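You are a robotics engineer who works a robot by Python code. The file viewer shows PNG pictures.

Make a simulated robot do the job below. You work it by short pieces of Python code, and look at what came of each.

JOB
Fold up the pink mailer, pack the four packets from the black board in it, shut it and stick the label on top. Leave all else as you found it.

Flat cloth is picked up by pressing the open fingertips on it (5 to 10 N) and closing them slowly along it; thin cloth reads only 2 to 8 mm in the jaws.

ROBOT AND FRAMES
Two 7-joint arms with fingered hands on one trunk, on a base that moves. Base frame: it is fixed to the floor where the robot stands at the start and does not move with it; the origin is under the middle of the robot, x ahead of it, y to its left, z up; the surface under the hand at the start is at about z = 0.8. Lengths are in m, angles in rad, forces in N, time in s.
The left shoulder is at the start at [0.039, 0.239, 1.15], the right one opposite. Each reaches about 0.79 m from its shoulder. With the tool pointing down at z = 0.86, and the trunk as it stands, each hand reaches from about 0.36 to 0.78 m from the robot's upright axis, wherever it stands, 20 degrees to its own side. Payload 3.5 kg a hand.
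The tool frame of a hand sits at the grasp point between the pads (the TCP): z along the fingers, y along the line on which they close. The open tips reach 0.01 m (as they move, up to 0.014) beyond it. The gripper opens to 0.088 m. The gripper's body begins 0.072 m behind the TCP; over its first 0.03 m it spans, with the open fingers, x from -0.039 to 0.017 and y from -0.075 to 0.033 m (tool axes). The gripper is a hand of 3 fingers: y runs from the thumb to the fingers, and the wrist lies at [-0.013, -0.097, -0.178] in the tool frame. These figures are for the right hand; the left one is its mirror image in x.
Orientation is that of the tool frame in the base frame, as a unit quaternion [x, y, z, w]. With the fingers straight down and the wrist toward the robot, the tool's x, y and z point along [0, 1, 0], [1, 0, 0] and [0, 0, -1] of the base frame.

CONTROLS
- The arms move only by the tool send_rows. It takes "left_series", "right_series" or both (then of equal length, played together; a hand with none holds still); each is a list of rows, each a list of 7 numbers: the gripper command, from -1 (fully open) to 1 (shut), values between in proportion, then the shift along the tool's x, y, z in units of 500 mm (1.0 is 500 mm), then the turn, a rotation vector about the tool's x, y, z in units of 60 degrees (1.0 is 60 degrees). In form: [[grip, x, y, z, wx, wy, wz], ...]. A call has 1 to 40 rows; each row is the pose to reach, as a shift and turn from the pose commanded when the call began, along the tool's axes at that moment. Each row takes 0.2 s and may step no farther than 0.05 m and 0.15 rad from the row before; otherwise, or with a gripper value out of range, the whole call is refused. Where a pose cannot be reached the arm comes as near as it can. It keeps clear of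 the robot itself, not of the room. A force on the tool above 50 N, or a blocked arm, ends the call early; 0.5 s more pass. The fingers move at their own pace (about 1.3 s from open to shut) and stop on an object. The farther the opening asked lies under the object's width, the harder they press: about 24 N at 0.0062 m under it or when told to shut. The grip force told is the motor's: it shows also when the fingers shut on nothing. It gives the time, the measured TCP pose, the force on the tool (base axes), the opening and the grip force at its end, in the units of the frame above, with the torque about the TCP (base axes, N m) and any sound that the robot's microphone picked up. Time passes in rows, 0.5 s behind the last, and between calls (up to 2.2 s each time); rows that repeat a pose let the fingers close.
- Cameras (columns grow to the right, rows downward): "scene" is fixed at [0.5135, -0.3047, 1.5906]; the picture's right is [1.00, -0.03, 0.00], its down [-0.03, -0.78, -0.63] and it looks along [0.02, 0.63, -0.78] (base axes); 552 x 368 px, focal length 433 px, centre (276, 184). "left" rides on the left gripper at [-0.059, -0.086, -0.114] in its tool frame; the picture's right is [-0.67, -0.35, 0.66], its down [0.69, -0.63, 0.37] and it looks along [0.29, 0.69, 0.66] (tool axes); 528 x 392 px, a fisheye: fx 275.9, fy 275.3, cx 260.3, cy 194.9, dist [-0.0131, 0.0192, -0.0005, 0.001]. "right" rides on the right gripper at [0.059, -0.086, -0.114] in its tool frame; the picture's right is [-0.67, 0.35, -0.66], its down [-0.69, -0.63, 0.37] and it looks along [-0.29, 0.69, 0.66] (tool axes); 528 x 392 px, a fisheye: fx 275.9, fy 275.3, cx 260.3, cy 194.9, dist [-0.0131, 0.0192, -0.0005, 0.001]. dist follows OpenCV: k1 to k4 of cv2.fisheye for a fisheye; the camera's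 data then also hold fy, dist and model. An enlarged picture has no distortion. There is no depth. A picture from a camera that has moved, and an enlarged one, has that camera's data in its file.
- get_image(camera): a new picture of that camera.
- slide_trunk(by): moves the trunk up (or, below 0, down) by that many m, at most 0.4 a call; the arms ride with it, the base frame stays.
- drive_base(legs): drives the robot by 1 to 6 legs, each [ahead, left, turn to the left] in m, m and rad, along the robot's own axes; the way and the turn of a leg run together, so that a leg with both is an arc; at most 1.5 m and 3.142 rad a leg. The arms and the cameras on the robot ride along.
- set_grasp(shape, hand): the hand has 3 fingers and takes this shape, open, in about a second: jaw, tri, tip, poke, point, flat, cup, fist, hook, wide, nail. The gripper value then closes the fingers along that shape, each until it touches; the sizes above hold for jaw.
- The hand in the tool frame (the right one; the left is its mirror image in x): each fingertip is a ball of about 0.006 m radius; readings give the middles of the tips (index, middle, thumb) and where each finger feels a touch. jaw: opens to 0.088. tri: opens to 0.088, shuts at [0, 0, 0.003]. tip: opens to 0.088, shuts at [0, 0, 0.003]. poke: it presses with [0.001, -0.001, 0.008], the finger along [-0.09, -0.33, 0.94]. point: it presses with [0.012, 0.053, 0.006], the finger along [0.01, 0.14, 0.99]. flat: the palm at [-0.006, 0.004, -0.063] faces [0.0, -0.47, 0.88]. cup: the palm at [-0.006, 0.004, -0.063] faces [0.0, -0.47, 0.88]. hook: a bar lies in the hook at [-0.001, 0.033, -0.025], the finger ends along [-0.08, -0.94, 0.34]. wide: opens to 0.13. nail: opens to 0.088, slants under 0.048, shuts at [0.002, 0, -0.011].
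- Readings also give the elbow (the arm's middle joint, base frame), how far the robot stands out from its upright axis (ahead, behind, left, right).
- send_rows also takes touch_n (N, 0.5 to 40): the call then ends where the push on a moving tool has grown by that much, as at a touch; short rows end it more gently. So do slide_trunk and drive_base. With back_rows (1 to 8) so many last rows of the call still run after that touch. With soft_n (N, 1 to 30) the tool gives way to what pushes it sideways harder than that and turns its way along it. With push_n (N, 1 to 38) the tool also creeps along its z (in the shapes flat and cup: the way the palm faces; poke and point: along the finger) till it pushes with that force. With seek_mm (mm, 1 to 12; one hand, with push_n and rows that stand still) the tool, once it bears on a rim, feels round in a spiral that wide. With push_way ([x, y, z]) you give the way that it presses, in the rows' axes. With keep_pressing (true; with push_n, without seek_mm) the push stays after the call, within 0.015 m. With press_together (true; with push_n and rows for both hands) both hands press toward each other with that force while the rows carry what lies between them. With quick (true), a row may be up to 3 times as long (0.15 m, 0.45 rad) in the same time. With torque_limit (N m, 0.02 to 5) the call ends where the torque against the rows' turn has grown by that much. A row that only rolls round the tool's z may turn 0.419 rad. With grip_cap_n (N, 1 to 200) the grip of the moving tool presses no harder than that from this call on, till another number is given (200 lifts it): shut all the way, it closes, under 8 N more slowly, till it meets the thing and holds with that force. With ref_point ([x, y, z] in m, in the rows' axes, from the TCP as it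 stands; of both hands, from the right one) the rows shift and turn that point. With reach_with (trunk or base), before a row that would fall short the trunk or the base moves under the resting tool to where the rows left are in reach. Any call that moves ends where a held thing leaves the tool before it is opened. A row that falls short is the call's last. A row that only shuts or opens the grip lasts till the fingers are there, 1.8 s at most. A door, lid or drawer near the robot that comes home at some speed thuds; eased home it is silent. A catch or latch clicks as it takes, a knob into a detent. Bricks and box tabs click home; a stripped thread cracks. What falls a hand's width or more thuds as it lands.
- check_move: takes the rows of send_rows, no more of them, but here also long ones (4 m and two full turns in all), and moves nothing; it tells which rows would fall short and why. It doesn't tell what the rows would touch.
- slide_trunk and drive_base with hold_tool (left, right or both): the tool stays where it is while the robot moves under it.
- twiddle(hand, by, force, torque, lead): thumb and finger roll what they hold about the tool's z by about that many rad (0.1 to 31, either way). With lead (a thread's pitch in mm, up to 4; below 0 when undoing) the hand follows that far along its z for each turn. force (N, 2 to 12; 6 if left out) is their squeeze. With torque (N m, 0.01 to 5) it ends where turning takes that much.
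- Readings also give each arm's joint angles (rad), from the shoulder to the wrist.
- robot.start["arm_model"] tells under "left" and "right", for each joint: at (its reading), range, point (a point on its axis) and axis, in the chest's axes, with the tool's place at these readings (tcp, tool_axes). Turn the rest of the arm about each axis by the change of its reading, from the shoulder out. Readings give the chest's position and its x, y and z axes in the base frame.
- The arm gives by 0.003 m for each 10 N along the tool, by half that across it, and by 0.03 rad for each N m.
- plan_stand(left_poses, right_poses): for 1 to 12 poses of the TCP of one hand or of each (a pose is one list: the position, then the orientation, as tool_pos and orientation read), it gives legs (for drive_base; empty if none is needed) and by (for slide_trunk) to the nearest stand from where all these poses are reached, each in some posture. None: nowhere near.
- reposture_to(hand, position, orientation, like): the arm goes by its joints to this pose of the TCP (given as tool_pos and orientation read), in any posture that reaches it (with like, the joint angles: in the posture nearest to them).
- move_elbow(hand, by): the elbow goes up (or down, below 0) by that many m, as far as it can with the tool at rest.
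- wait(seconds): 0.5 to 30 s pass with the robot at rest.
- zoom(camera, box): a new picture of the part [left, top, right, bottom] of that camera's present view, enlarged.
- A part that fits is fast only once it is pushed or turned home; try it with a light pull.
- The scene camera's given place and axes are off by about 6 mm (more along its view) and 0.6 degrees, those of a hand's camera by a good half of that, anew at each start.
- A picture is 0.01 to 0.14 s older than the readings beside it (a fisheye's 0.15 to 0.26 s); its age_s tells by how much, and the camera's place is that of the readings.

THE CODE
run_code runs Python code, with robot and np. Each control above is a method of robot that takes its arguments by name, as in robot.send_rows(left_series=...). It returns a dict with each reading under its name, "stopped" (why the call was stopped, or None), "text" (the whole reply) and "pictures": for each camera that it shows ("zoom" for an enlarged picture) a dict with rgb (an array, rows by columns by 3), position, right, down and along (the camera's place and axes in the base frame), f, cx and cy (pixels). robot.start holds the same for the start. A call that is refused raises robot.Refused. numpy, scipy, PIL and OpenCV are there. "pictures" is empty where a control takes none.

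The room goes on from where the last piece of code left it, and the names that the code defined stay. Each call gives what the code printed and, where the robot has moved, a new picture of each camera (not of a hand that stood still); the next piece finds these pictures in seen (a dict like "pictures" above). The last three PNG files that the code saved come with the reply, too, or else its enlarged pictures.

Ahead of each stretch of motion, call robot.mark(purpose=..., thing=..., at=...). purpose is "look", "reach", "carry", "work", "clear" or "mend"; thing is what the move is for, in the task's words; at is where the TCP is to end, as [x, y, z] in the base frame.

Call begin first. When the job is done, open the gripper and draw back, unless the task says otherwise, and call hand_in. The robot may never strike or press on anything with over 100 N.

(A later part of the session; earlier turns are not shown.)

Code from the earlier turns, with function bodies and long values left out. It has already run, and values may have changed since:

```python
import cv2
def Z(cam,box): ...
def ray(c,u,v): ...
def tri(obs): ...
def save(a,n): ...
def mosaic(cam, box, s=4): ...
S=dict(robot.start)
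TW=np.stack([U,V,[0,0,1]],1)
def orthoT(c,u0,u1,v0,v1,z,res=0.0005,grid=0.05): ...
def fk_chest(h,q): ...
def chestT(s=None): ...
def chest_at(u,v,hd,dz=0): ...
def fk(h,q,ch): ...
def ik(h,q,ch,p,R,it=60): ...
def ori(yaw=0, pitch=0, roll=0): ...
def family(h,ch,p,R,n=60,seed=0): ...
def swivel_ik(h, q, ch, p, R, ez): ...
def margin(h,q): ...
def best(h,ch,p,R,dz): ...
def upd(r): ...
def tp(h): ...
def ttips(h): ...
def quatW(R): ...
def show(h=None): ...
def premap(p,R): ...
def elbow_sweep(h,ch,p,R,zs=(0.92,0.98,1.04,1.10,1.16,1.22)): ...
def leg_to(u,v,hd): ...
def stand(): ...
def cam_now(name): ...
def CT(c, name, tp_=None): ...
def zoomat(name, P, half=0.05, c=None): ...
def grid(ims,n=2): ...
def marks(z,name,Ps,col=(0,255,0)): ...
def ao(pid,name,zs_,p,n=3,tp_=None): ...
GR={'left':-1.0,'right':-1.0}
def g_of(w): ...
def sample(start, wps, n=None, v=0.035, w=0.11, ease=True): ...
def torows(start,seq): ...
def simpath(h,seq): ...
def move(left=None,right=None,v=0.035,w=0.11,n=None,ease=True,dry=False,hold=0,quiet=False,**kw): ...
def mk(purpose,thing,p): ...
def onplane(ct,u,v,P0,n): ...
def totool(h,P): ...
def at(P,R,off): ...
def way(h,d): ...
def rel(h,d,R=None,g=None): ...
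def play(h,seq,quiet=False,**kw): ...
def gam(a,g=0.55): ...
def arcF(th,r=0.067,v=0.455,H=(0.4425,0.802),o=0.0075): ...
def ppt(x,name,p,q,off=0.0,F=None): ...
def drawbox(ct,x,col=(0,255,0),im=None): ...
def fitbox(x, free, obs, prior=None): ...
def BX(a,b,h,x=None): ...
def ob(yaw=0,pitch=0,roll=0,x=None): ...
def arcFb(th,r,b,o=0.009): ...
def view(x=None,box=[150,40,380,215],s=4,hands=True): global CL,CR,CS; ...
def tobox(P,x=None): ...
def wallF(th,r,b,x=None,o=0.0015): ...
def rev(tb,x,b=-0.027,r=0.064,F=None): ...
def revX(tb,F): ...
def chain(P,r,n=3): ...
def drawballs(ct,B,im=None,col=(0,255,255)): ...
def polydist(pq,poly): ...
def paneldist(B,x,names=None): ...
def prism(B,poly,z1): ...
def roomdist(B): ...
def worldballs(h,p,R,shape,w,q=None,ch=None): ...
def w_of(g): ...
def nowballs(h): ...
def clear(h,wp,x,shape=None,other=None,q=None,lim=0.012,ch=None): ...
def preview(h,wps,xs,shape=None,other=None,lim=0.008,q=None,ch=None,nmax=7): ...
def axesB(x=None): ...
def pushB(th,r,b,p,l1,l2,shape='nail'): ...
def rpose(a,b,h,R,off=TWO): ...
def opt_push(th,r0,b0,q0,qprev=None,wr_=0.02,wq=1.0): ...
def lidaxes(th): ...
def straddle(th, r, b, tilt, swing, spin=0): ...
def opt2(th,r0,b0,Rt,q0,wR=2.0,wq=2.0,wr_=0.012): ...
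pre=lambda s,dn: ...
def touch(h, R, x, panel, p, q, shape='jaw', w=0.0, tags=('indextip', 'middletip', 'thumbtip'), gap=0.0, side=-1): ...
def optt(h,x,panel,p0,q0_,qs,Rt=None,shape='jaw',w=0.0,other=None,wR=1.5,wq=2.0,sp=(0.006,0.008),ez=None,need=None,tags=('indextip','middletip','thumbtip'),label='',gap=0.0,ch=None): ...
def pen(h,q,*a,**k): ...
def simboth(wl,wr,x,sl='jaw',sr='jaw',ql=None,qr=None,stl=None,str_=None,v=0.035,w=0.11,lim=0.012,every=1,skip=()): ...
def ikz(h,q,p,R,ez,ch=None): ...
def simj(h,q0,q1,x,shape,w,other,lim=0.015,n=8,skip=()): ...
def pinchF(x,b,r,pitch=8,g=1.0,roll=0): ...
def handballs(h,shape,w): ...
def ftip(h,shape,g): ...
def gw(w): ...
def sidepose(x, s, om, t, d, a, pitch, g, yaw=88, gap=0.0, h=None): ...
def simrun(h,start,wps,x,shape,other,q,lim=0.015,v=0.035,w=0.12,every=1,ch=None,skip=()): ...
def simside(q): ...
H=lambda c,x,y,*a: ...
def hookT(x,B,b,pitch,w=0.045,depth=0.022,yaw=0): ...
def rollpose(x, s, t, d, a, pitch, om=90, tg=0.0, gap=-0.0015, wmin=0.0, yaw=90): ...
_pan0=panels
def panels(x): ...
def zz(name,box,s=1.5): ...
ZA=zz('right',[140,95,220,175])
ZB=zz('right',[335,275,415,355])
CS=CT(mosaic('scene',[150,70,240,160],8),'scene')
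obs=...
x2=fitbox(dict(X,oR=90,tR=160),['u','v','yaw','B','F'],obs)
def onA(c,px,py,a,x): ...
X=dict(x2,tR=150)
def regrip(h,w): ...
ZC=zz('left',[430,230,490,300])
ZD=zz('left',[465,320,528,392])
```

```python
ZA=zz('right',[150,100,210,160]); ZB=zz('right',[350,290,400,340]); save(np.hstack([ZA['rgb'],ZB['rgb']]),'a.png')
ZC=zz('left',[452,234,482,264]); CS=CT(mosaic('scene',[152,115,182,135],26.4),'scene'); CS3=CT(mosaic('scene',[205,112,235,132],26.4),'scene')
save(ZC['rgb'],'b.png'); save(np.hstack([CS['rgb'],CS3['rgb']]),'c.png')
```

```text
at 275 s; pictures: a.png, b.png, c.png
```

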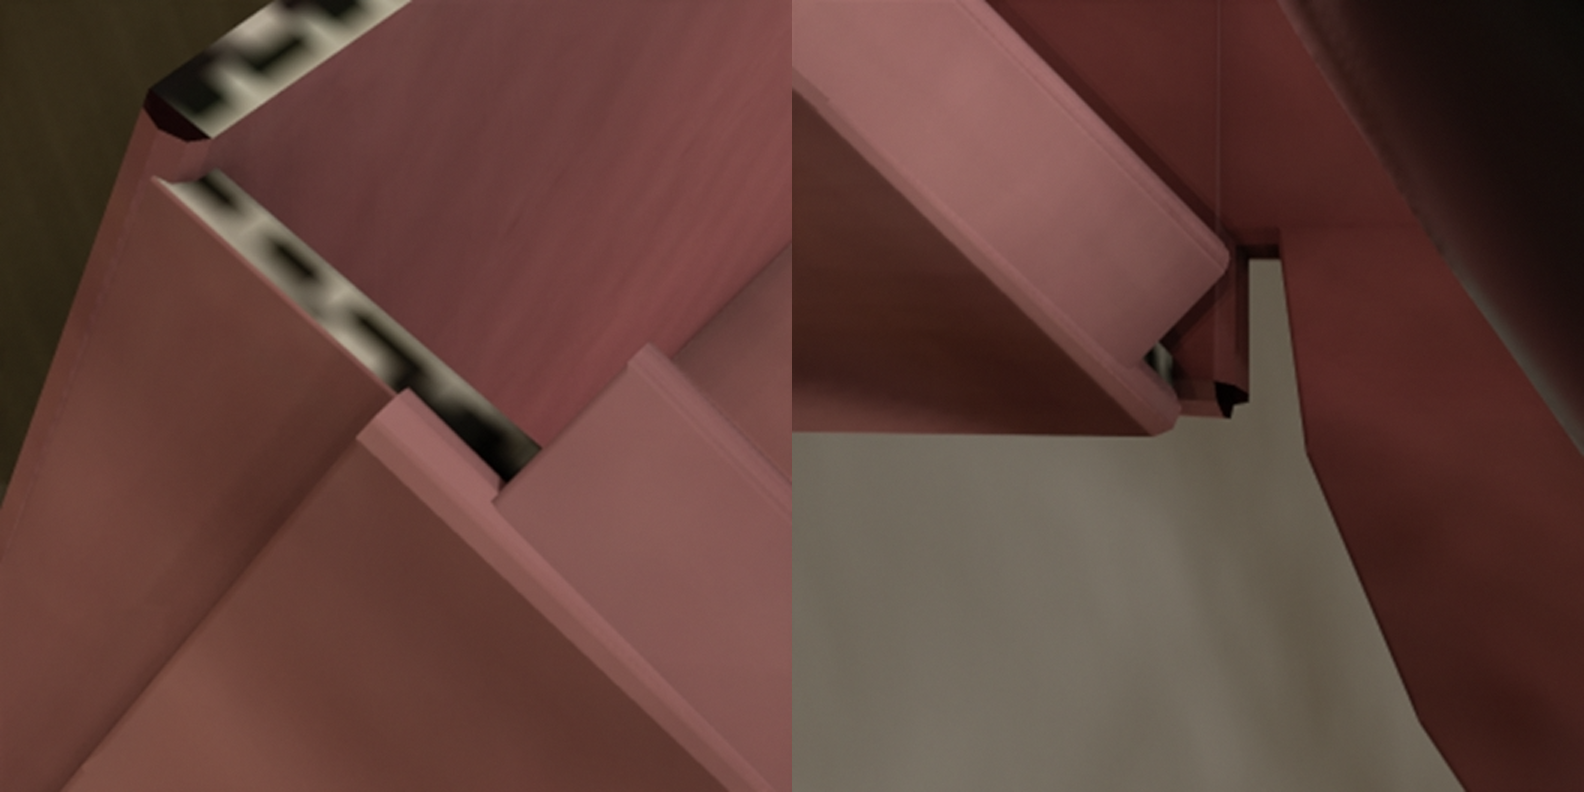

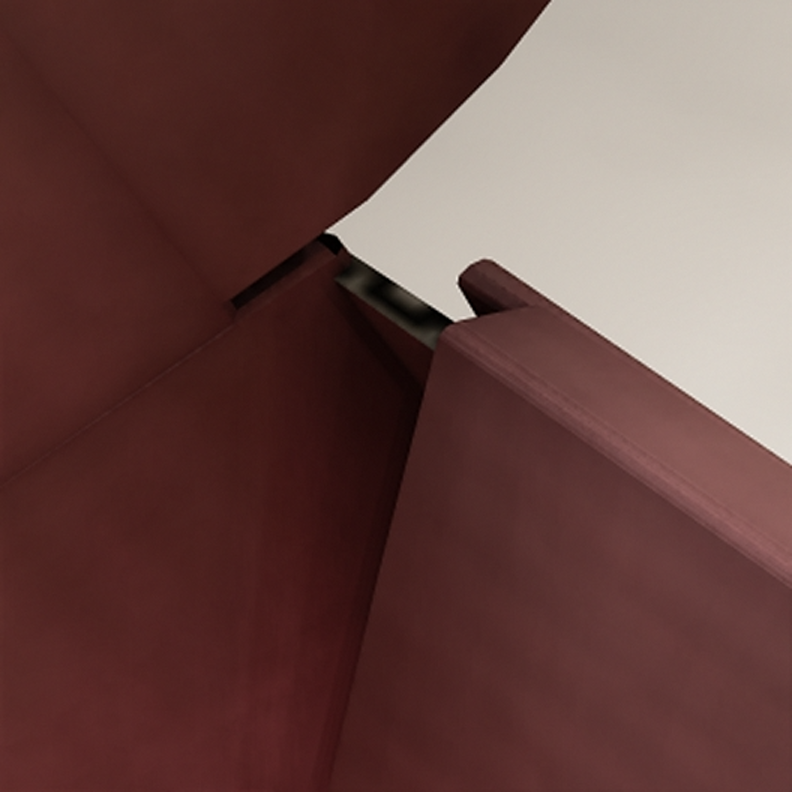

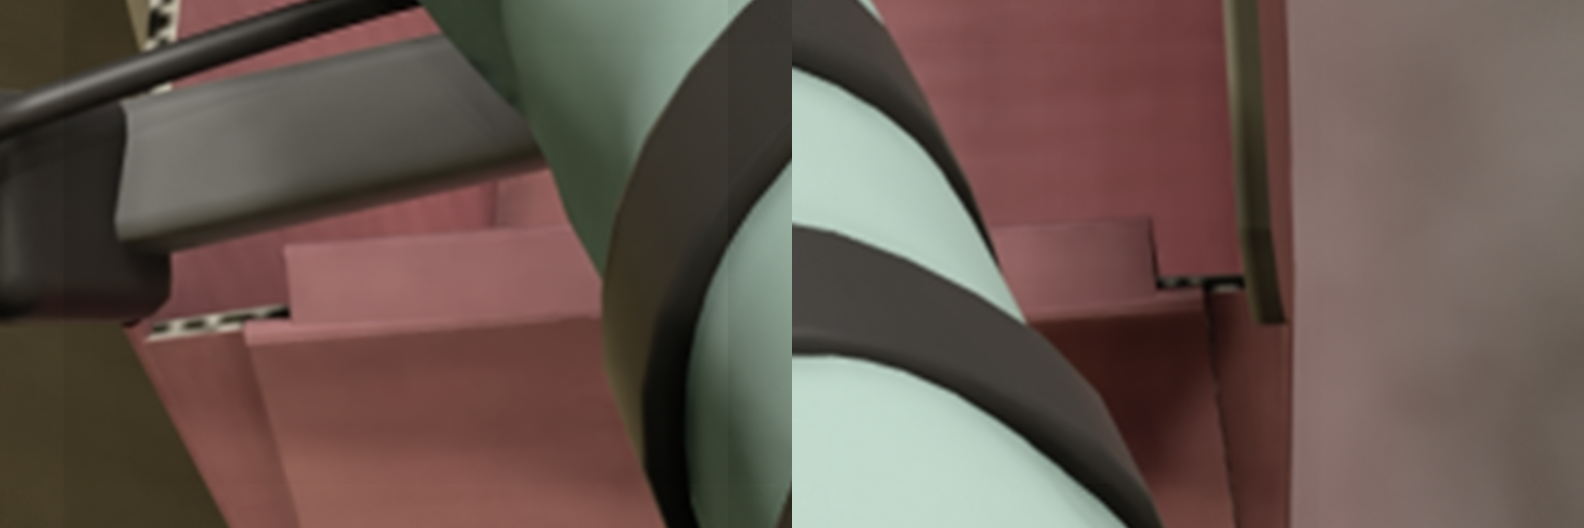

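```python
def T_(*o):
    P,e=tri(list(o)); return np.round(tobox(P),4),np.round(np.array(e)*1000,1)
print('strip back outer',T_((ZB,1135-792,367),(ZC,530,305),(CS3,1158-792,295)))
print('strip back inner',T_((ZB,1226-792,255),(ZC,447,325),(CS3,1150-792,219)))
print('outer wall top back',T_((ZB,1170-792,420),(ZC,478,264),(CS3,1206-792,295)))
print('B top corner',T_((ZB,1230-792,397),(ZC,333,243)))
print('strip front outer',T_((ZA,497,500),(CS,292,325)))
print('strip front inner',T_((ZA,640,350),(CS,287,247)))
print('outer wall top front',T_((ZA,382,413),(CS,246,332)))
print('ear top at hinge',T_((ZA,185,182),(CS,152,330)))
print('F top corner',T_((ZA,150,92),(CS,128,325)))
```

```text
strip back outer (array([ 0.0634, -0.1126,  0.0803]), array([1.8, 1.5, 0.6]))
strip back inner (array([ 0.0632, -0.1076,  0.0848]), array([1.9, 1.7, 0.5]))
outer wall top back (array([ 0.0676, -0.1129,  0.0799]), array([1.8, 1.5, 0.4]))
B top corner (array([ 0.0734, -0.1086,  0.08  ]), array([1.7, 1.7]))
strip front outer (array([-0.0705, -0.105 ,  0.0726]), array([0.5, 0.5]))
strip front inner (array([-0.0705, -0.0996,  0.0773]), array([0.5, 0.5]))
outer wall top front (array([-0.0752, -0.1035,  0.0704]), array([0.2, 0.2]))
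ear top at hinge (array([-0.0861, -0.0953,  0.0635]), array([0.3, 0.3]))
F top corner (array([-0.0911, -0.0853,  0.0551]), array([0.6, 0.6]))
at 275 s; pictures: none, as the robot has not moved
```

```python
A_=np.array([np.cos(np.radians(X['yaw'])),np.sin(np.radians(X['yaw'])),0]); B_=np.array([-A_[1],A_[0],0])
def secang(c,px,py):
    d=ray(c,px,py); return np.arctan2(d[2],d@B_)
rows=[]
for nm,c,p1,p2 in [('right back',ZB,(1135-792,367),(1226-792,255)),('left back',ZC,(530,305),(447,325)),('scene back',CS3,(1158-792,295),(1150-792,219)),('right front',ZA,(497,500),(640,350)),('scene front',CS,(292,325),(287,247))]:
    o=tobox(c['position']); D=np.hypot(o[1]+0.11,o[2]-0.08); a1,a2=secang(c,*p1),secang(c,*p2)
    print(nm,'view dir',round(np.degrees(a1),1),'apparent mm',round((a2-a1)*D*1000,2),np.round(o,3)); rows.append([-np.sin(a1),np.cos(a1),(a2-a1)*D])
rows=np.array(rows); s=np.linalg.lstsq(rows[:,:2],rows[:,2],rcond=None)[0]; print(s,np.degrees(np.arctan2(s[1],s[0])),rows[:,:2]@s-rows[:,2])
# ear top heights relative to wall
for nm,c,px,py,bb in [('ear at hinge (outer edge)',ZA,152,175,-0.1133),('ear at outer wall front edge',ZA,398,392,-0.1133),('outer wall top',ZA,380,410,-0.1148),('F top outer',ZA,150,92,-0.1115)]:
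    d=ray(c,px,py); o=c['position']; t=(bb-tobox(o)[1])/(d@B_); print(nm,np.round(tobox(o+t*d),4))
```

```text
right back view dir -47.4 apparent mm 6.74 [-0.067 -0.179  0.154]
left back view dir -100.5 apparent mm 4.11 [-0.046 -0.065  0.344]
scene back view dir -42.7 apparent mm 6.86 [ 0.124 -0.888  0.794]
right front view dir -47.5 apparent mm 6.68 [-0.067 -0.179  0.154]
scene front view dir -42.7 apparent mm 6.97 [ 0.124 -0.888  0.794]
[0.005  0.0046] 42.6952120032157 [ 0.0001 -0.     -0.0001  0.0001 -0.0002]
ear at hinge (outer edge) [-0.0831 -0.1133  0.082 ]
ear at outer wall front edge [-0.0741 -0.1133  0.0827]
outer wall top [-0.074  -0.1148  0.0832]
F top outer [-0.0849 -0.1115  0.0826]
at 275 s; pictures: none, as the robot has not moved
```

```python
X=dict(X,tR=150,t1R=47,eFR=92,eBR=90,lid=5)
XB=dict(X,B=79,lid=0,tuck=0)
XW=dict(XB,u=X['u']+0.008*B_[0],v=X['v']+0.008*B_[1]); XW.pop('t1R')
OHR=worldballs('right',*tp('right'),'wide',w_of(gw(0.03)),np.array(S['right_joint angles']))
pl,Rl=tp('left'); gl=GR['left']; print(tobox(ttips('left')),tobox(ppt(XB,'tuck',0.0715,0)))
def thumbF(x,F,b,r,gap,pitch=12,g=gl):
    R=ob(0,pitch,0,x); return (at(ppt(dict(x,F=F),'F',r,b,-0.003-0.0062-gap),R,ftip('left','jaw',g)[1]),R,g)
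TF0=thumbF(XW,79,0.022,0.056,0.008)
wl=[(pl+A_*0.03+[0,0,-0.002],Rl,gl),(pl+A_*0.052+[0,0,0.012],Rl,gl),(pl+A_*0.05+[0,0,0.04],Rl,gl),(pl-A_*0.03+[0,0,0.042],Rl,gl),(TF0[0]+A_*0.03+[0,0,0.14],TF0[1],gl),(TF0[0]-A_*0.003+[0,0,0.045],TF0[1],gl),TF0]
q=simrun('left',(pl,Rl,gl),wl,XB,'jaw',OHR,np.array(S['left_joint angles']),lim=0.02,v=0.03)
CLP=rollpose(XW,'R',122,0.045,-0.003,12,91,0.0); print(tobox(CLP[0][0]),CLP[2],tobox(tp('right')[0]))
print(clear('left',TF0,dict(CLP[1],F=79),'jaw',worldballs('right',CLP[0][0],CLP[0][1],'wide',w_of(CLP[0][2])),q,0.03)[2])
```

```text
[[ 0.0885 -0.0091  0.2576]
 [ 0.0887  0.0048  0.2571]
 [ 0.0311 -0.0036  0.2445]] [ 0.1239 -0.      0.2783]
0.0 [ 1.1  0.9 -0.8  1.7  1.3 -1.1  0.7] [0.17 0.6  1.15] [(11, 'indextip', 'tuck'), (11, 'middletip', 'tuck'), (12, 'index', 'tuck'), (12, 'middle', 'tuck')]
0.0 [ 1.1  0.8 -0.8  1.6  1.4 -1.1  0.6] [0.2  0.58 1.15] [(-5, 'index', 'tuck'), (-5, 'middle', 'tuck'), (-2, 'indextip', 'tuck'), (-2, 'middletip', 'tuck')]
0.0 [ 1.2  0.8 -0.8  1.6  1.4 -1.1  0.6] [0.21 0.58 1.16] [(9, 'indextip', 'tuck'), (9, 'middletip', 'tuck'), (15, 'index', 'tuck'), (15, 'middle', 'tuck')]
0.0 [ 1.2  0.9 -0.8  1.7  1.4 -1.2  0.7] [0.19 0.59 1.17] [(15, 'indextip', 'tuck'), (15, 'middletip', 'tuck')]
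0.0 [ 1.1  1.  -0.8  1.8  1.4 -1.2  0.7] [0.17 0.6  1.17] []
0.0 [ 1.1  1.1 -0.7  1.9  1.5 -1.2  0.7] [0.15 0.62 1.18] []
0.0 [ 1.   1.1 -0.7  1.9  1.4 -1.1  0.7] [0.13 0.63 1.17] []
0.0 [ 0.9  1.1 -0.7  2.   1.4 -1.1  0.7] [0.11 0.63 1.16] []
0.0 [ 0.8  1.2 -0.7  2.   1.4 -1.   0.7] [0.09 0.63 1.16] []
0.0 [ 0.8  1.2 -0.7  2.   1.3 -1.   0.6] [0.07 0.64 1.15] []
0.0 [ 0.7  1.2 -0.7  2.   1.3 -0.9  0.6] [0.06 0.64 1.14] []
0.0 [ 0.6  1.2 -0.7  2.   1.2 -0.8  0.6] [0.05 0.63 1.13] []
0.0 [ 0.6  1.2 -0.7  2.   1.2 -0.8  0.5] [0.04 0.63 1.12] []
0.0 [ 0.5  1.2 -0.7  2.   1.1 -0.7  0.5] [0.03 0.63 1.1 ] [(19, 'thumbtip', 'F')]
0.0 [ 0.5  1.1 -0.7  1.9  1.  -0.7  0.4] [0.03 0.62 1.09] [(8, 'thumbtip', 'F'), (10, 'thumb', 'F')]
0.0 [ 0.5  1.1 -0.7  1.9  1.  -0.7  0.4] [0.03 0.62 1.08] [(9, 'thumbtip', 'F'), (10, 'thumb', 'F')]
[-0.0055 -0.0852  0.0598] 0.0459973970918766 [-0.0061 -0.1003  0.0382]
[(8, 'thumb', 'F'), (8, 'thumbtip', 'F')]
at 275 s; pictures: none, as the robot has not moved
```

```python
wl=[(pl+A_*0.03+[0,0,-0.002],Rl,gl),(pl+A_*0.06+[0,0,0.008],Rl,gl),(pl+A_*0.058+[0,0,0.046],Rl,gl),(pl-A_*0.03+[0,0,0.046],Rl,gl),(TF0[0]+A_*0.025+[0,0,0.14],TF0[1],gl),(TF0[0]-A_*0.004+[0,0,0.05],TF0[1],gl),TF0]
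mk('mend','front wall of the pink mailer',TF0[0])
move(left=wl,v=0.027)
show('right'); view(dict(XB))
```

```text
19 rows
left p [0.427  0.4874 0.863 ] y [ 0.949 -0.242  0.204] z [ 0.198 -0.05  -0.979] F [-0.2  1.   1. ] w 0.0449 gf 0.1 elb [0.033 0.615 1.077] q [ 0.47  1.08 -0.74  1.86  1.02 -0.67  0.44]
t 280.0 stopped None chest z 1.2156
   ['right_touch: [[0.0034, 0.0194, 0.0049], [-0.0114, 0.0225, 0.0067], [-0.0008, -0.0117, 0.002]]', "left joints allow a turn about the tool's z of: [0.175, -2.269]"]
right p [0.4531 0.3478 0.8414] y [ 0.265  0.964 -0.024] z [-0.007 -0.023 -1.   ] F [-0.5 -0.   0.2] w 0.0284 gf 23.8 elb [ 0.425 -0.032  1.069] q [ 1.07  0.32 -1.24  1.42  1.08 -1.03  0.69]
t 280.0 stopped None chest z 1.2156
at 280 s; pictures: scene, left, a.png, b.png
```

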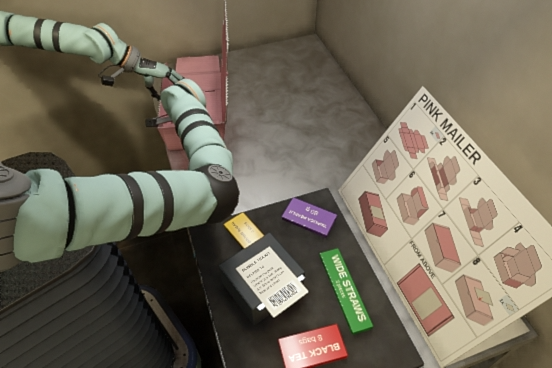

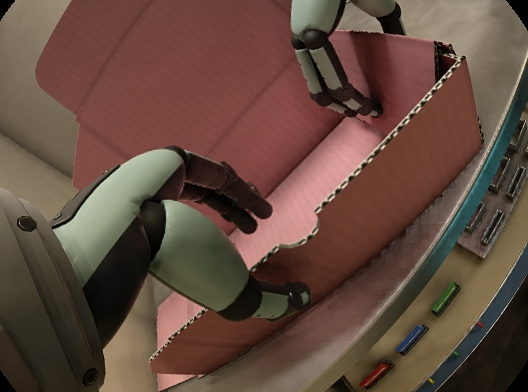

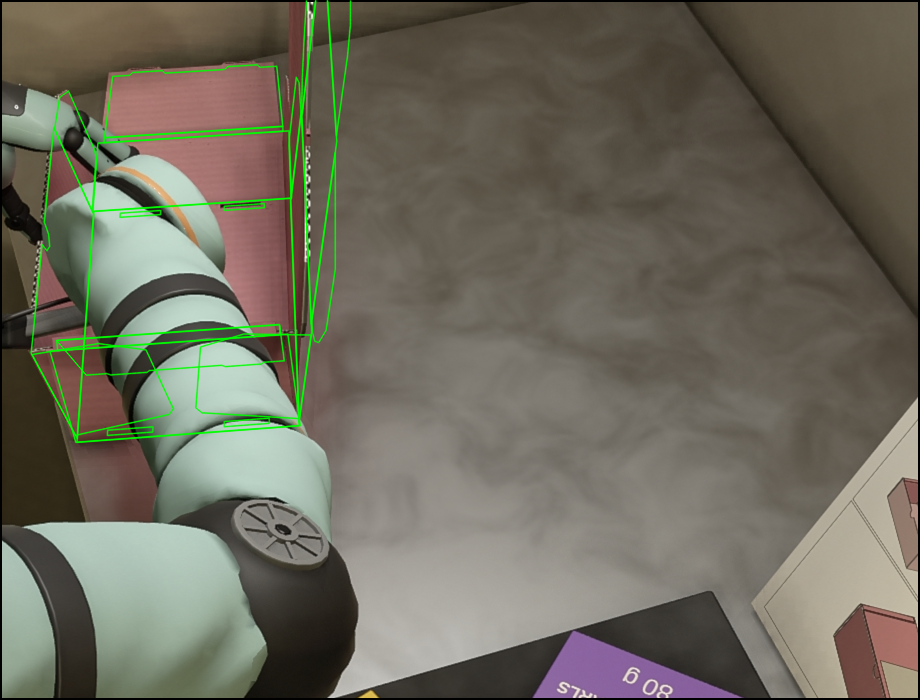

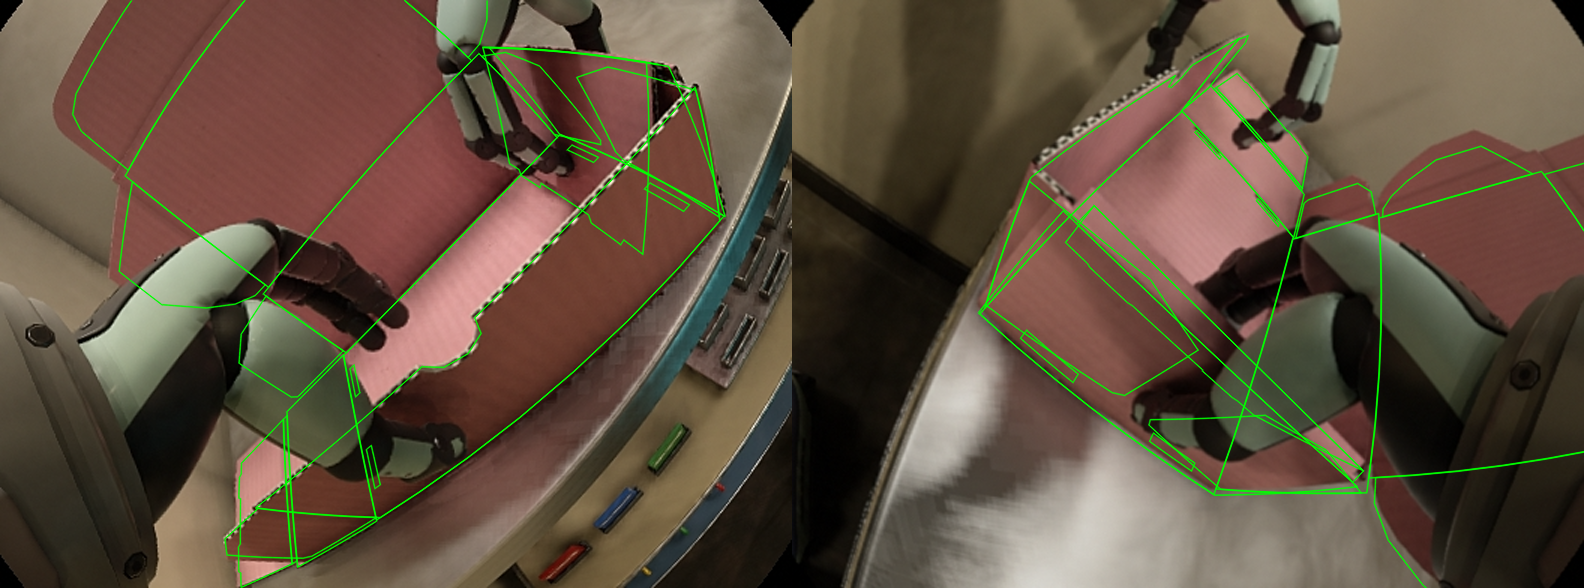

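```python
ZA=zz('left',[415,25,485,95]); ZB=zz('left',[290,5,360,75]); save(np.hstack([ZA['rgb'],ZB['rgb']]),'a.png')
ZC=zz('left',[330,20,490,150]); save(ZC['rgb'],'b.png')
x2=fitbox(dict(X,B=84,lid=0,tuck=0),['u','v','yaw','B','F','lid'],[(CS,244,204,'base',0.0367,0.107),(CS,66,89,'eFL',0.065,0.059),(CS,33,350,'F',0.0763,-0.11,-0.0015),(CS,309,131,'lid',0.1345,-0.103),(CL,693,86,'F',0.0763,-0.11,-0.0015),(CL,448,367,'F',0.0653,0,-0.003),(CL,113,175,'lid',0.1345,0.103),(CL,109,275,'dL',0.069,0.103),(CR,1473-792,131,'dL',0.069,0.103),(CR,1033-792,163,'F',0.0763,-0.11,-0.003),(CR,982-792,310,'oR',0,-0.0705,-0.003)])
```

```text
{'u': 0.4847, 'v': 0.4466, 'z': 0.8032, 'yaw': -14.0, 'F': 80.7, 'pitch': 0, 'roll': 0, 'B': 83.2, 'lid': -0.3, 'eBR': 90, 'eFR': 92, 'oR': 90, 'tR': 150, 'tuck': 0, 't1R': 47} res mm [0.4 1.9 1.5 2.2 2.4 5.  6.2 4.9 2.1 1.3 1.8]
at 280 s; pictures: a.png, b.png
```

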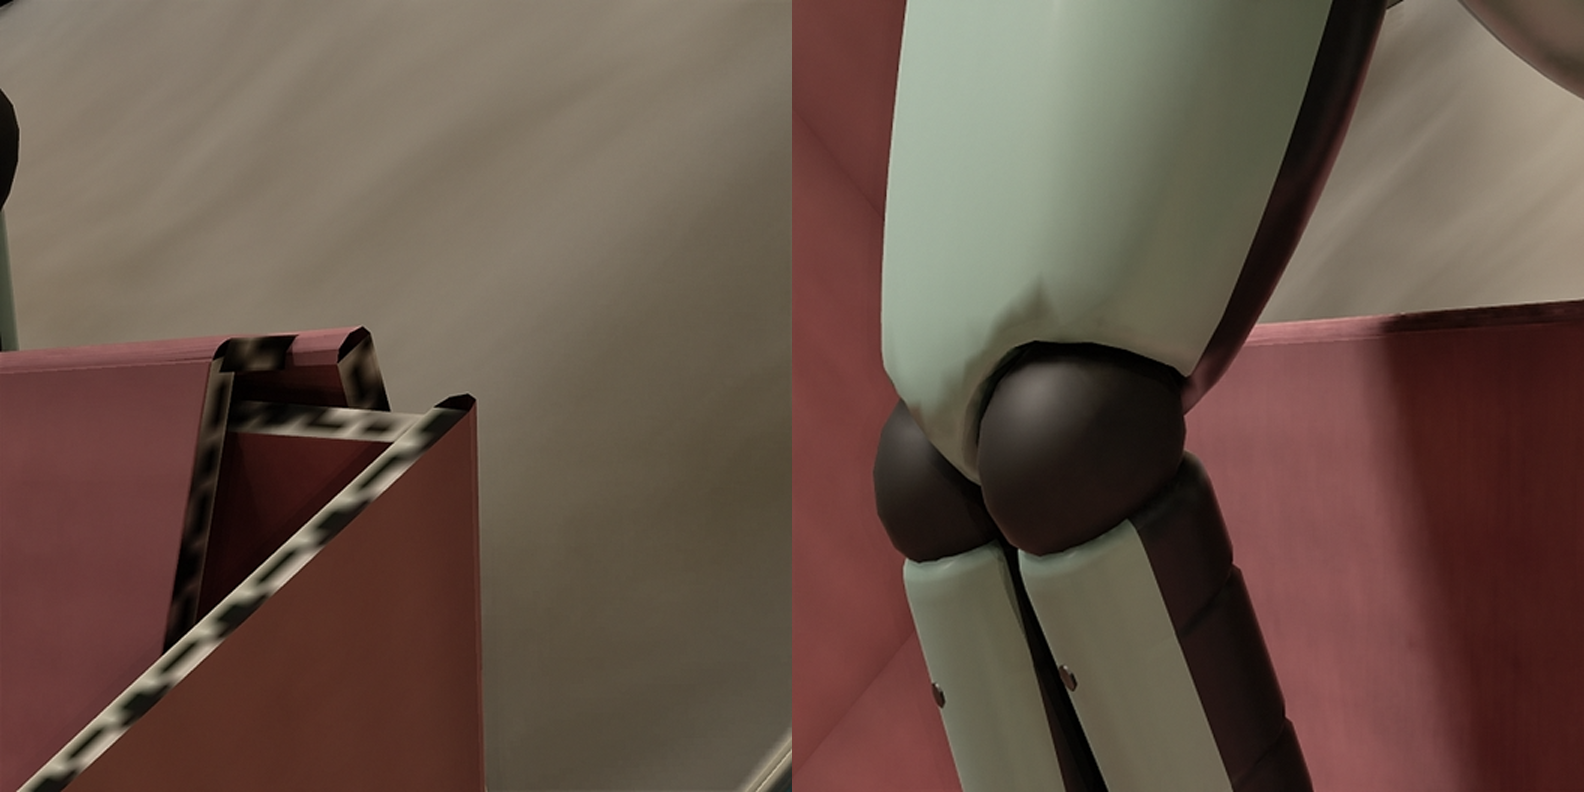

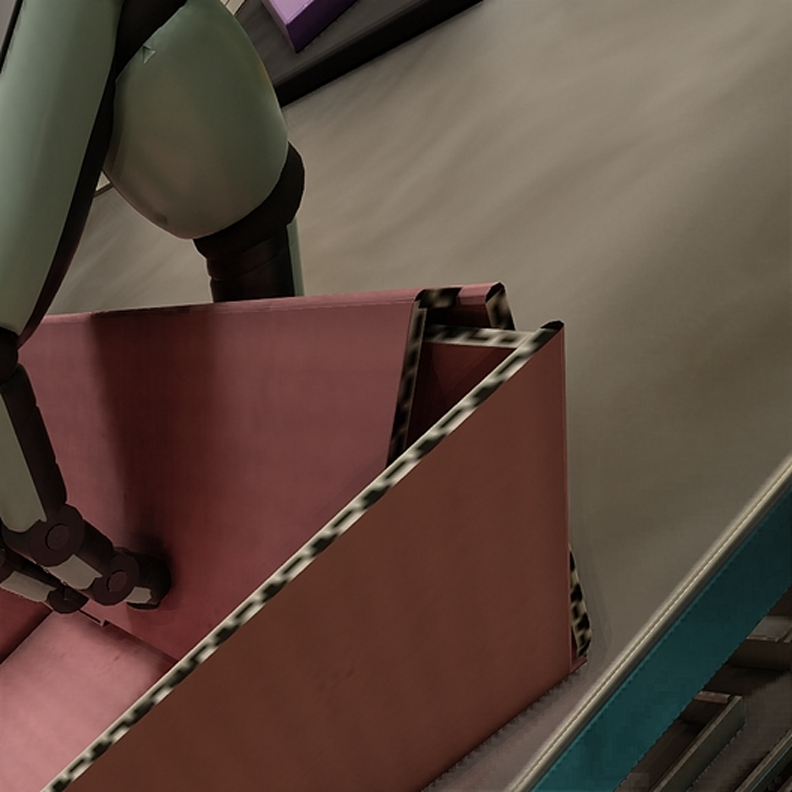

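```python
X=dict(x2); A_=np.array([np.cos(np.radians(X['yaw'])),np.sin(np.radians(X['yaw'])),0]); B_=np.array([-A_[1],A_[0],0])
p,R=tp('right'); g=gw(0.047)
mk('mend','right side wall of the pink mailer',p+B_*0.016)
play('right',[(p+B_*0.003,R,g),(p+B_*0.008,R,g),(p+B_*0.012,R,g)],quiet=True)
p,R=tp('right')
play('right',[(p,R,g)]*5,push_n=5.5,push_way=[0,1,0],keep_pressing=True); print(TW.T@np.array(S['right_mean force']),tobox(ttips('right')))
view(dict(X,tR=135,v=X['v']+0.005))
ZA=zz('left',[415,25,485,95]); ZC=zz('left',[330,20,490,150]); save(np.hstack([ZA['rgb'],ZC['rgb']]),'c.png')
```

```text
right p [0.4582 0.362  0.8428] y [ 0.265  0.964 -0.028] z [-0.006 -0.027 -1.   ] F [-0.5 -4.1  0.2] w 0.0405 gf 2.7 elb [ 0.423 -0.014  1.07 ] q [ 1.1   0.26 -1.23  1.34  1.1  -1.02  0.65]
t 282.7 stopped None chest z 1.2149
   touch [[0.0055, 0.0201, 0.0048], None, [-0.0001, -0.0229, 0.0015]] ['right_still pressing with: 5.5']
[-0.075  -1.1107  0.35  ] [[-0.0089 -0.0658  0.0362]
 [ 0.0045 -0.0604  0.0357]
 [-0.0054 -0.1156  0.0378]]
at 283 s; pictures: scene, right, a.png, b.png, c.png
```

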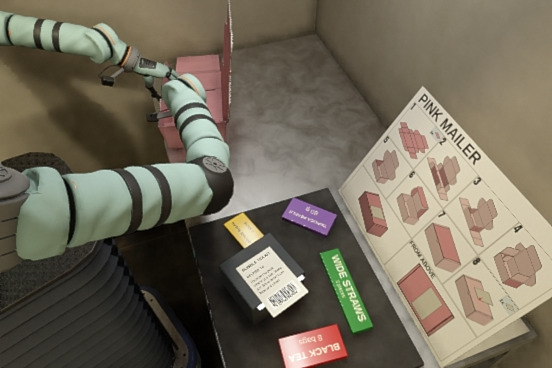

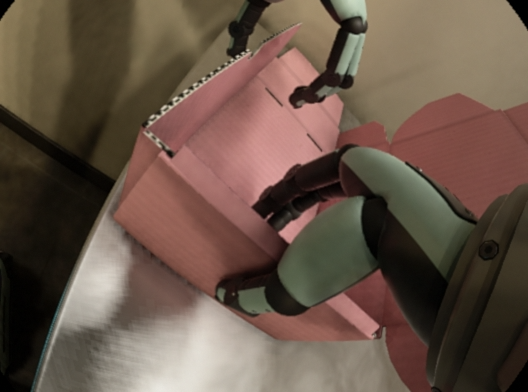

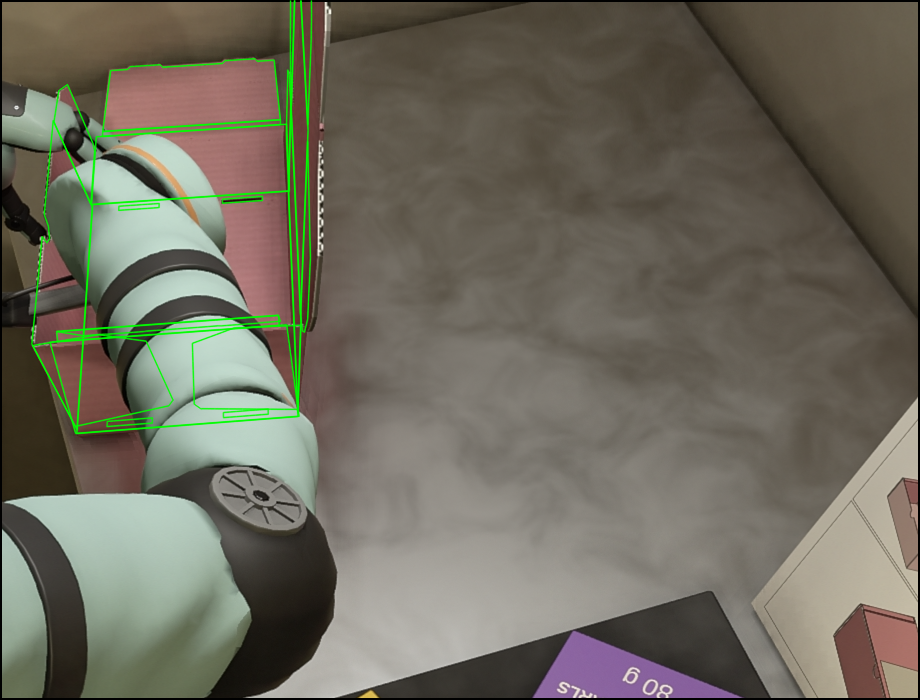

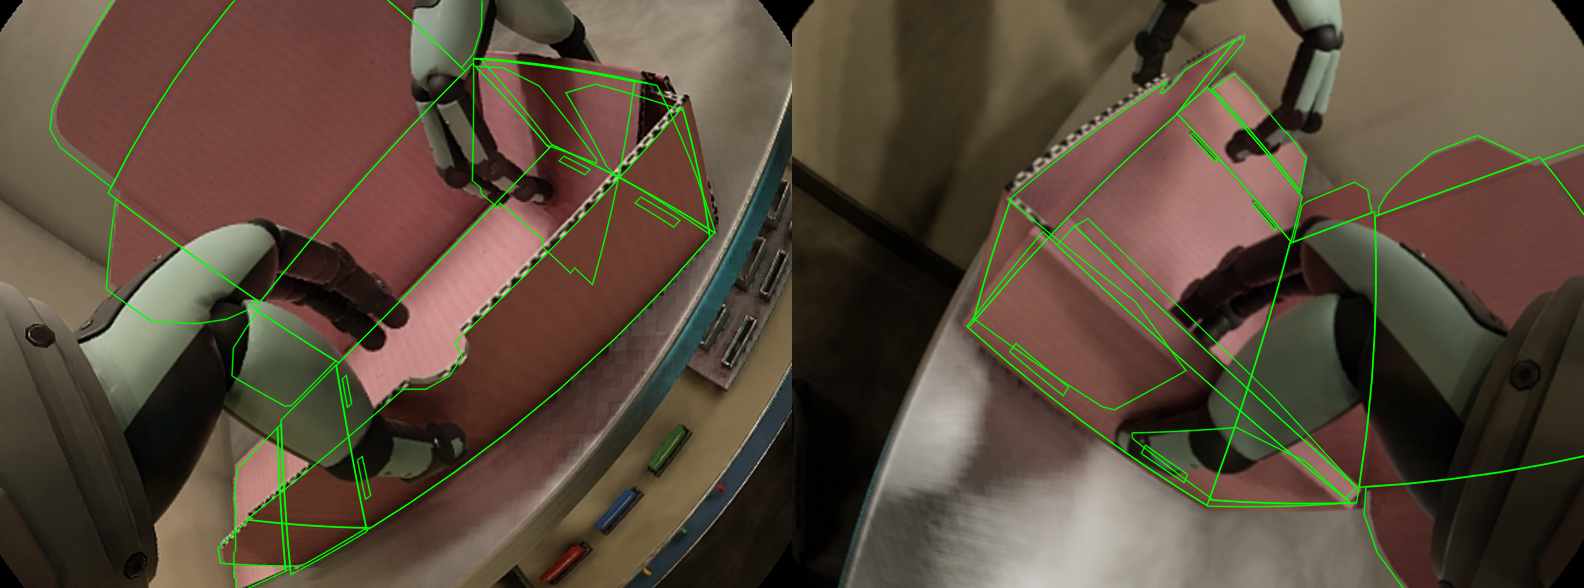

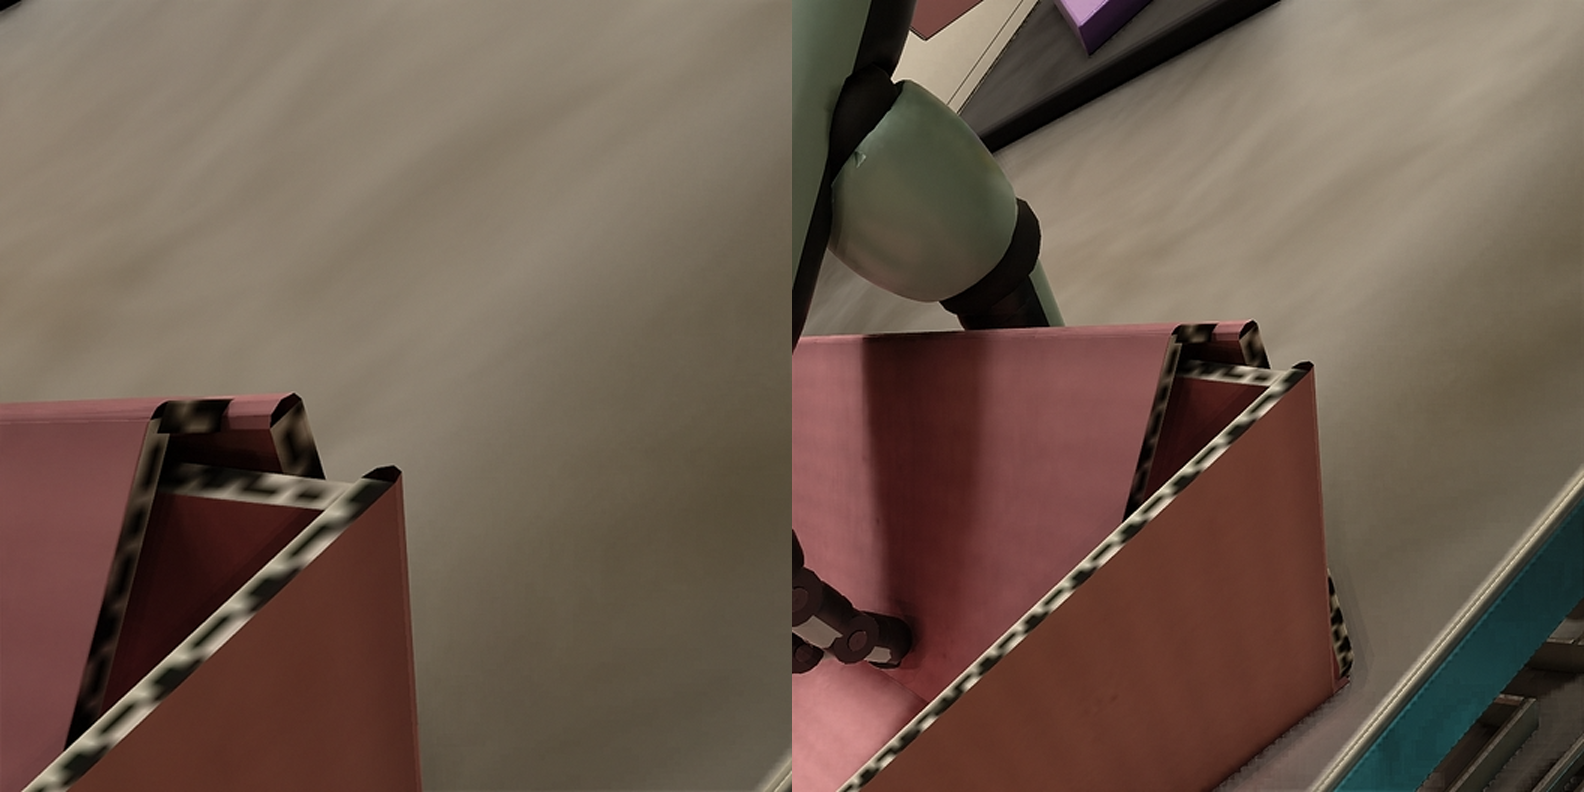

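```python
X=dict(X,v=X['v']+0.005,u=X['u']+0.001,tR=138,B=81)
TF1=thumbF(X,91,0.017,0.056,-0.003); print(tobox(ttips('left'))[2],tobox(TF1[0]+TF1[1]@ftip('left','jaw',gl)[1]))
mk('mend','front wall of the pink mailer',TF1[0])
move(left=[TF1],n=5,ease=False,hold=2,touch_n=6); show('right'); print(tobox(ttips('left'))[2])
view(dict(X,F=90))
ZA=zz('left',[405,25,485,105]); ZC=zz('right',[120,90,220,190]); save(np.hstack([ZA['rgb'],ZC['rgb']]),'c.png')
```

```text
[-0.0956  0.0188  0.0524] [-0.075   0.017   0.0561]
5 rows
left p [0.4428 0.4819 0.8676] y [ 0.947 -0.24   0.212] z [ 0.205 -0.055 -0.977] F [-2.8  1.8 -0.5] w 0.0458 gf 0.0 elb [0.048 0.614 1.074] q [ 0.52  1.03 -0.76  1.82  1.02 -0.69  0.44]
t 284.6 stopped None chest z 1.2148
   ['left_mean force: [-2.11, 0.43, -0.3]', 'left_touch: [-, -, [0.0006, -0.0259, 0.0036]]', 'right_mean force: [1.64, -2.86, 0.93]', 'right_still pressing with: 5.5', 'right_touch: [[0.0055, 0.022, 0.0056], -, [-0.001, -0.0268, 0.0035]]', "left joints allow a turn about the tool's z of: [0.175, -2.269]"]
right p [0.4578 0.3661 0.8415] y [ 0.265  0.964 -0.028] z [-0.006 -0.027 -1.   ] F [ 0.2 -3.9  1.9] w 0.0471 gf 1.0 elb [ 0.421 -0.006  1.07 ] q [ 1.11  0.25 -1.23  1.31  1.11 -1.01  0.64]
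t 284.6 stopped None chest z 1.2148
[-0.0787  0.0202  0.0552]
at 285 s; pictures: scene, right, left, a.png, b.png, c.png
```

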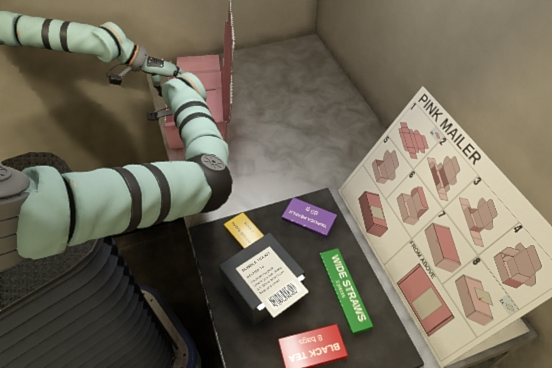

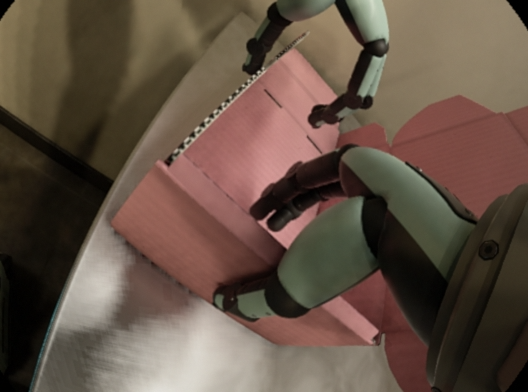

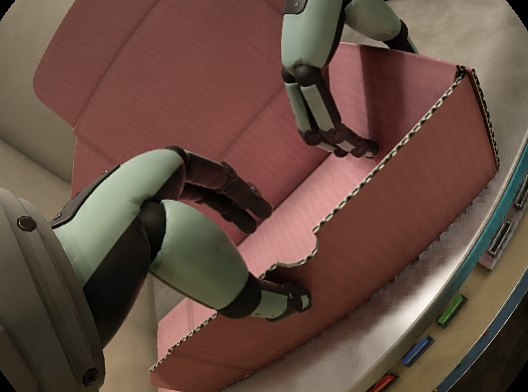

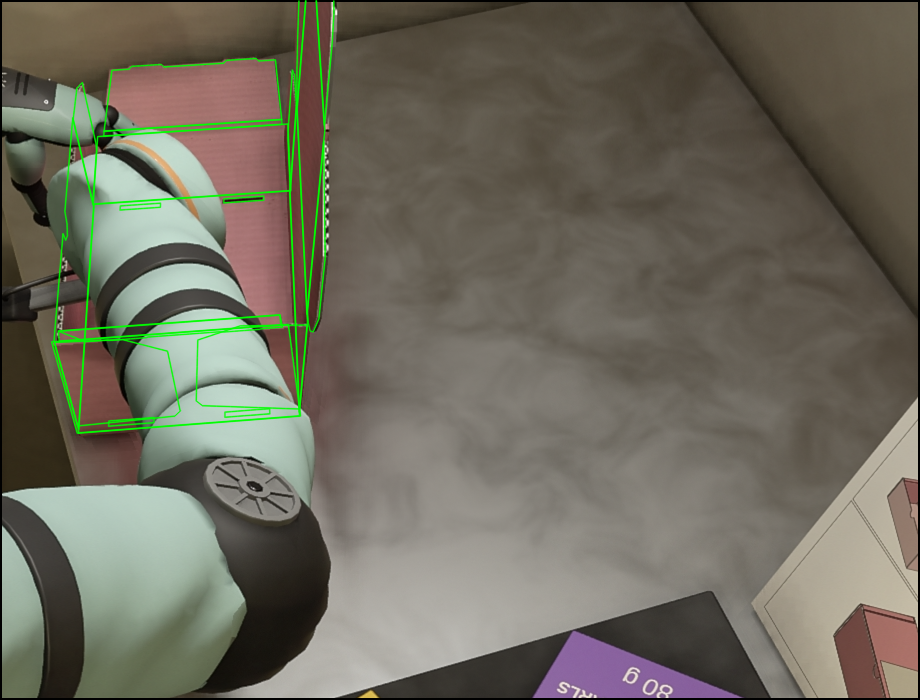

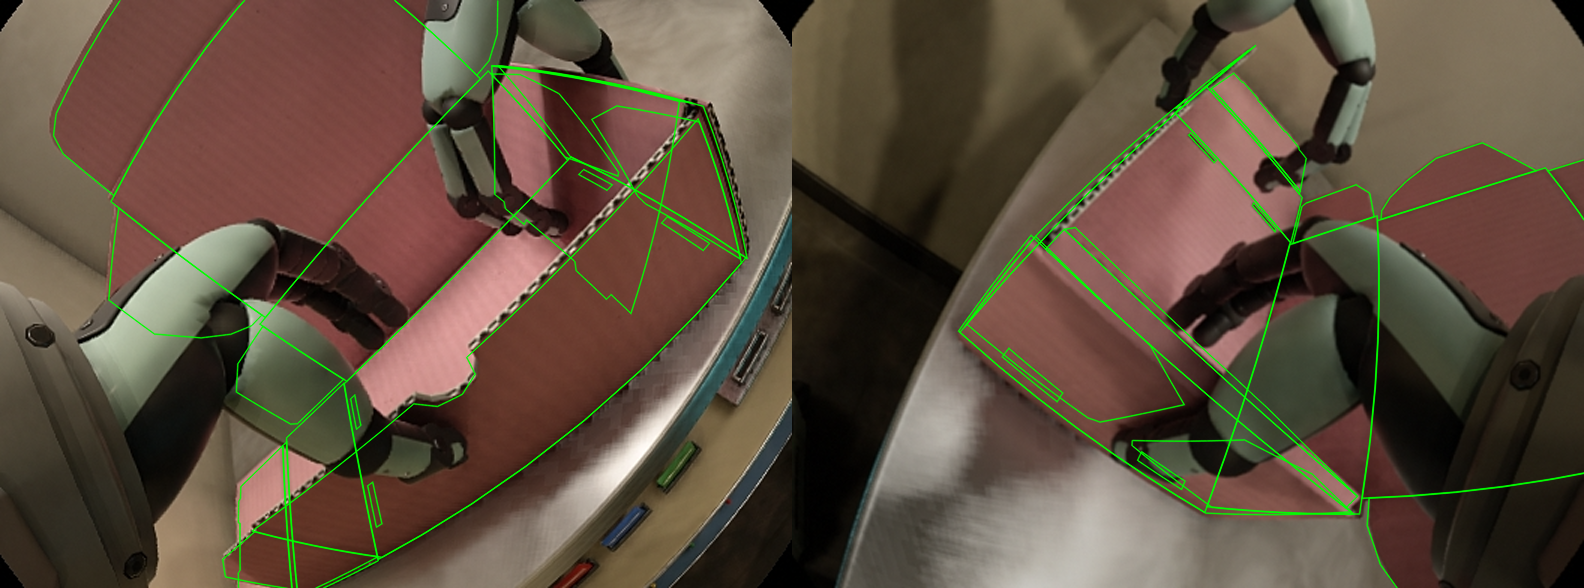

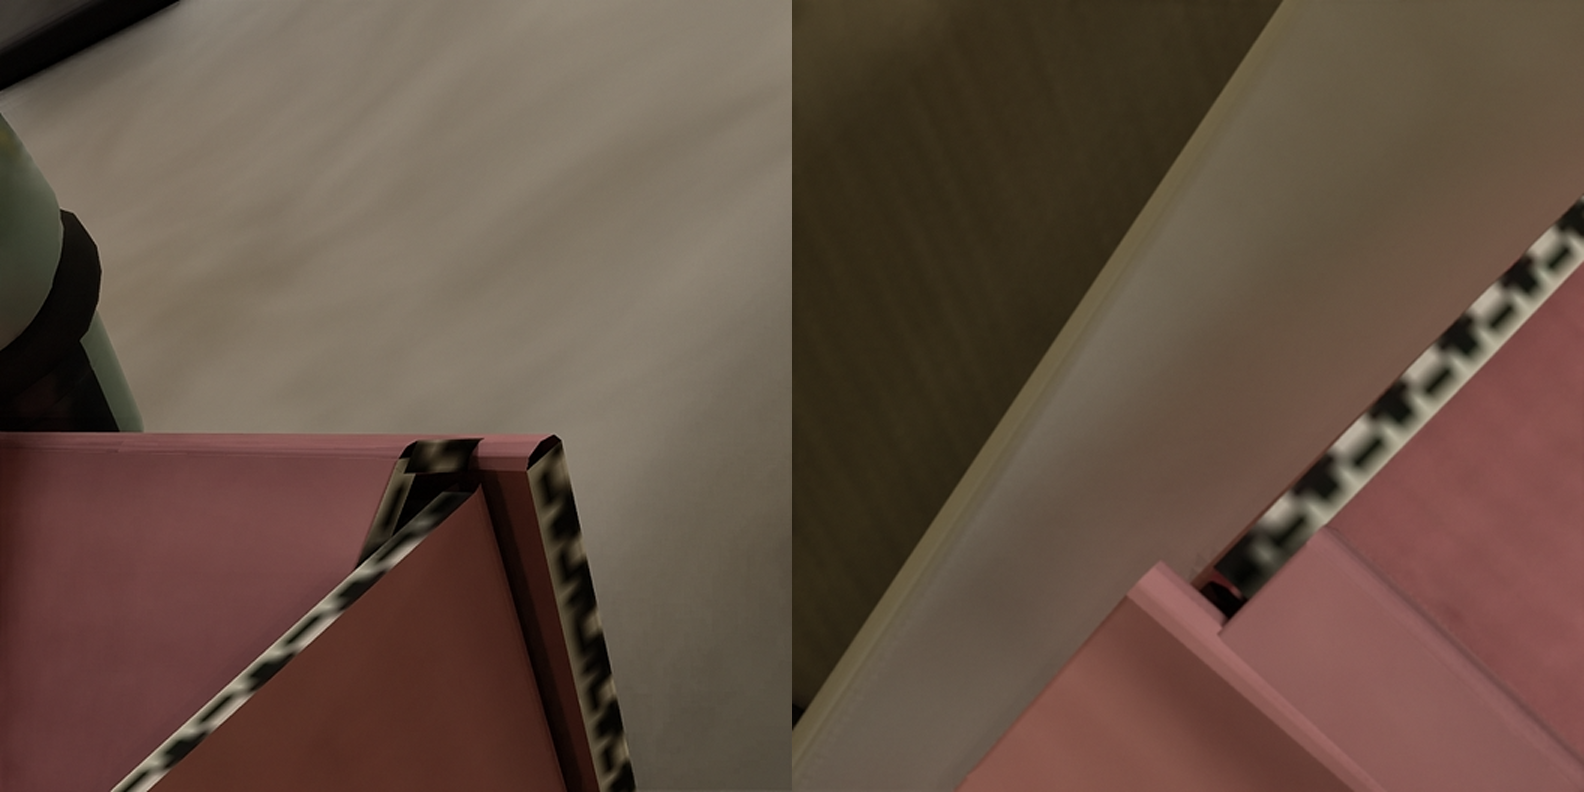

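```python
r=upd(robot.wait(seconds=1.5)); show(); print(TW.T@np.array(S['right_mean force']) if 'right_mean force' in r else None, tobox(ttips('right')),[l for l in r['text'].split('\n') if 'press' in l])
ZA=zz('left',[405,25,485,105]); ZC=zz('right',[140,130,200,190]); save(np.hstack([ZA['rgb'],ZC['rgb']]),'c.png')
view(dict(X,F=91),hands=False)
```

```text
left p [0.4424 0.4822 0.8676] y [ 0.947 -0.24   0.212] z [ 0.205 -0.055 -0.977] F [-2.8  1.8 -0.9] w 0.0455 gf 0.1 elb [0.047 0.61  1.073] q [ 0.52  1.03 -0.76  1.82  1.03 -0.69  0.44]
right p [0.4589 0.3685 0.842 ] y [ 0.263  0.964 -0.028] z [-0.004 -0.028 -1.   ] F [ 2.1 -5.5  1.5] w 0.0475 gf 1.5 elb [ 0.42  -0.01   1.071] q [ 1.11  0.25 -1.23  1.31  1.11 -1.01  0.63]
t 286.1 stopped None chest z 1.2148
[ 0.8951 -4.419   1.72  ] [[-0.0104 -0.0612  0.0354]
 [ 0.0036 -0.0567  0.0352]
 [-0.0054 -0.1196  0.0363]] ['right_still pressing with: 5.5']
at 286 s; pictures: scene, c.png, a.png
```

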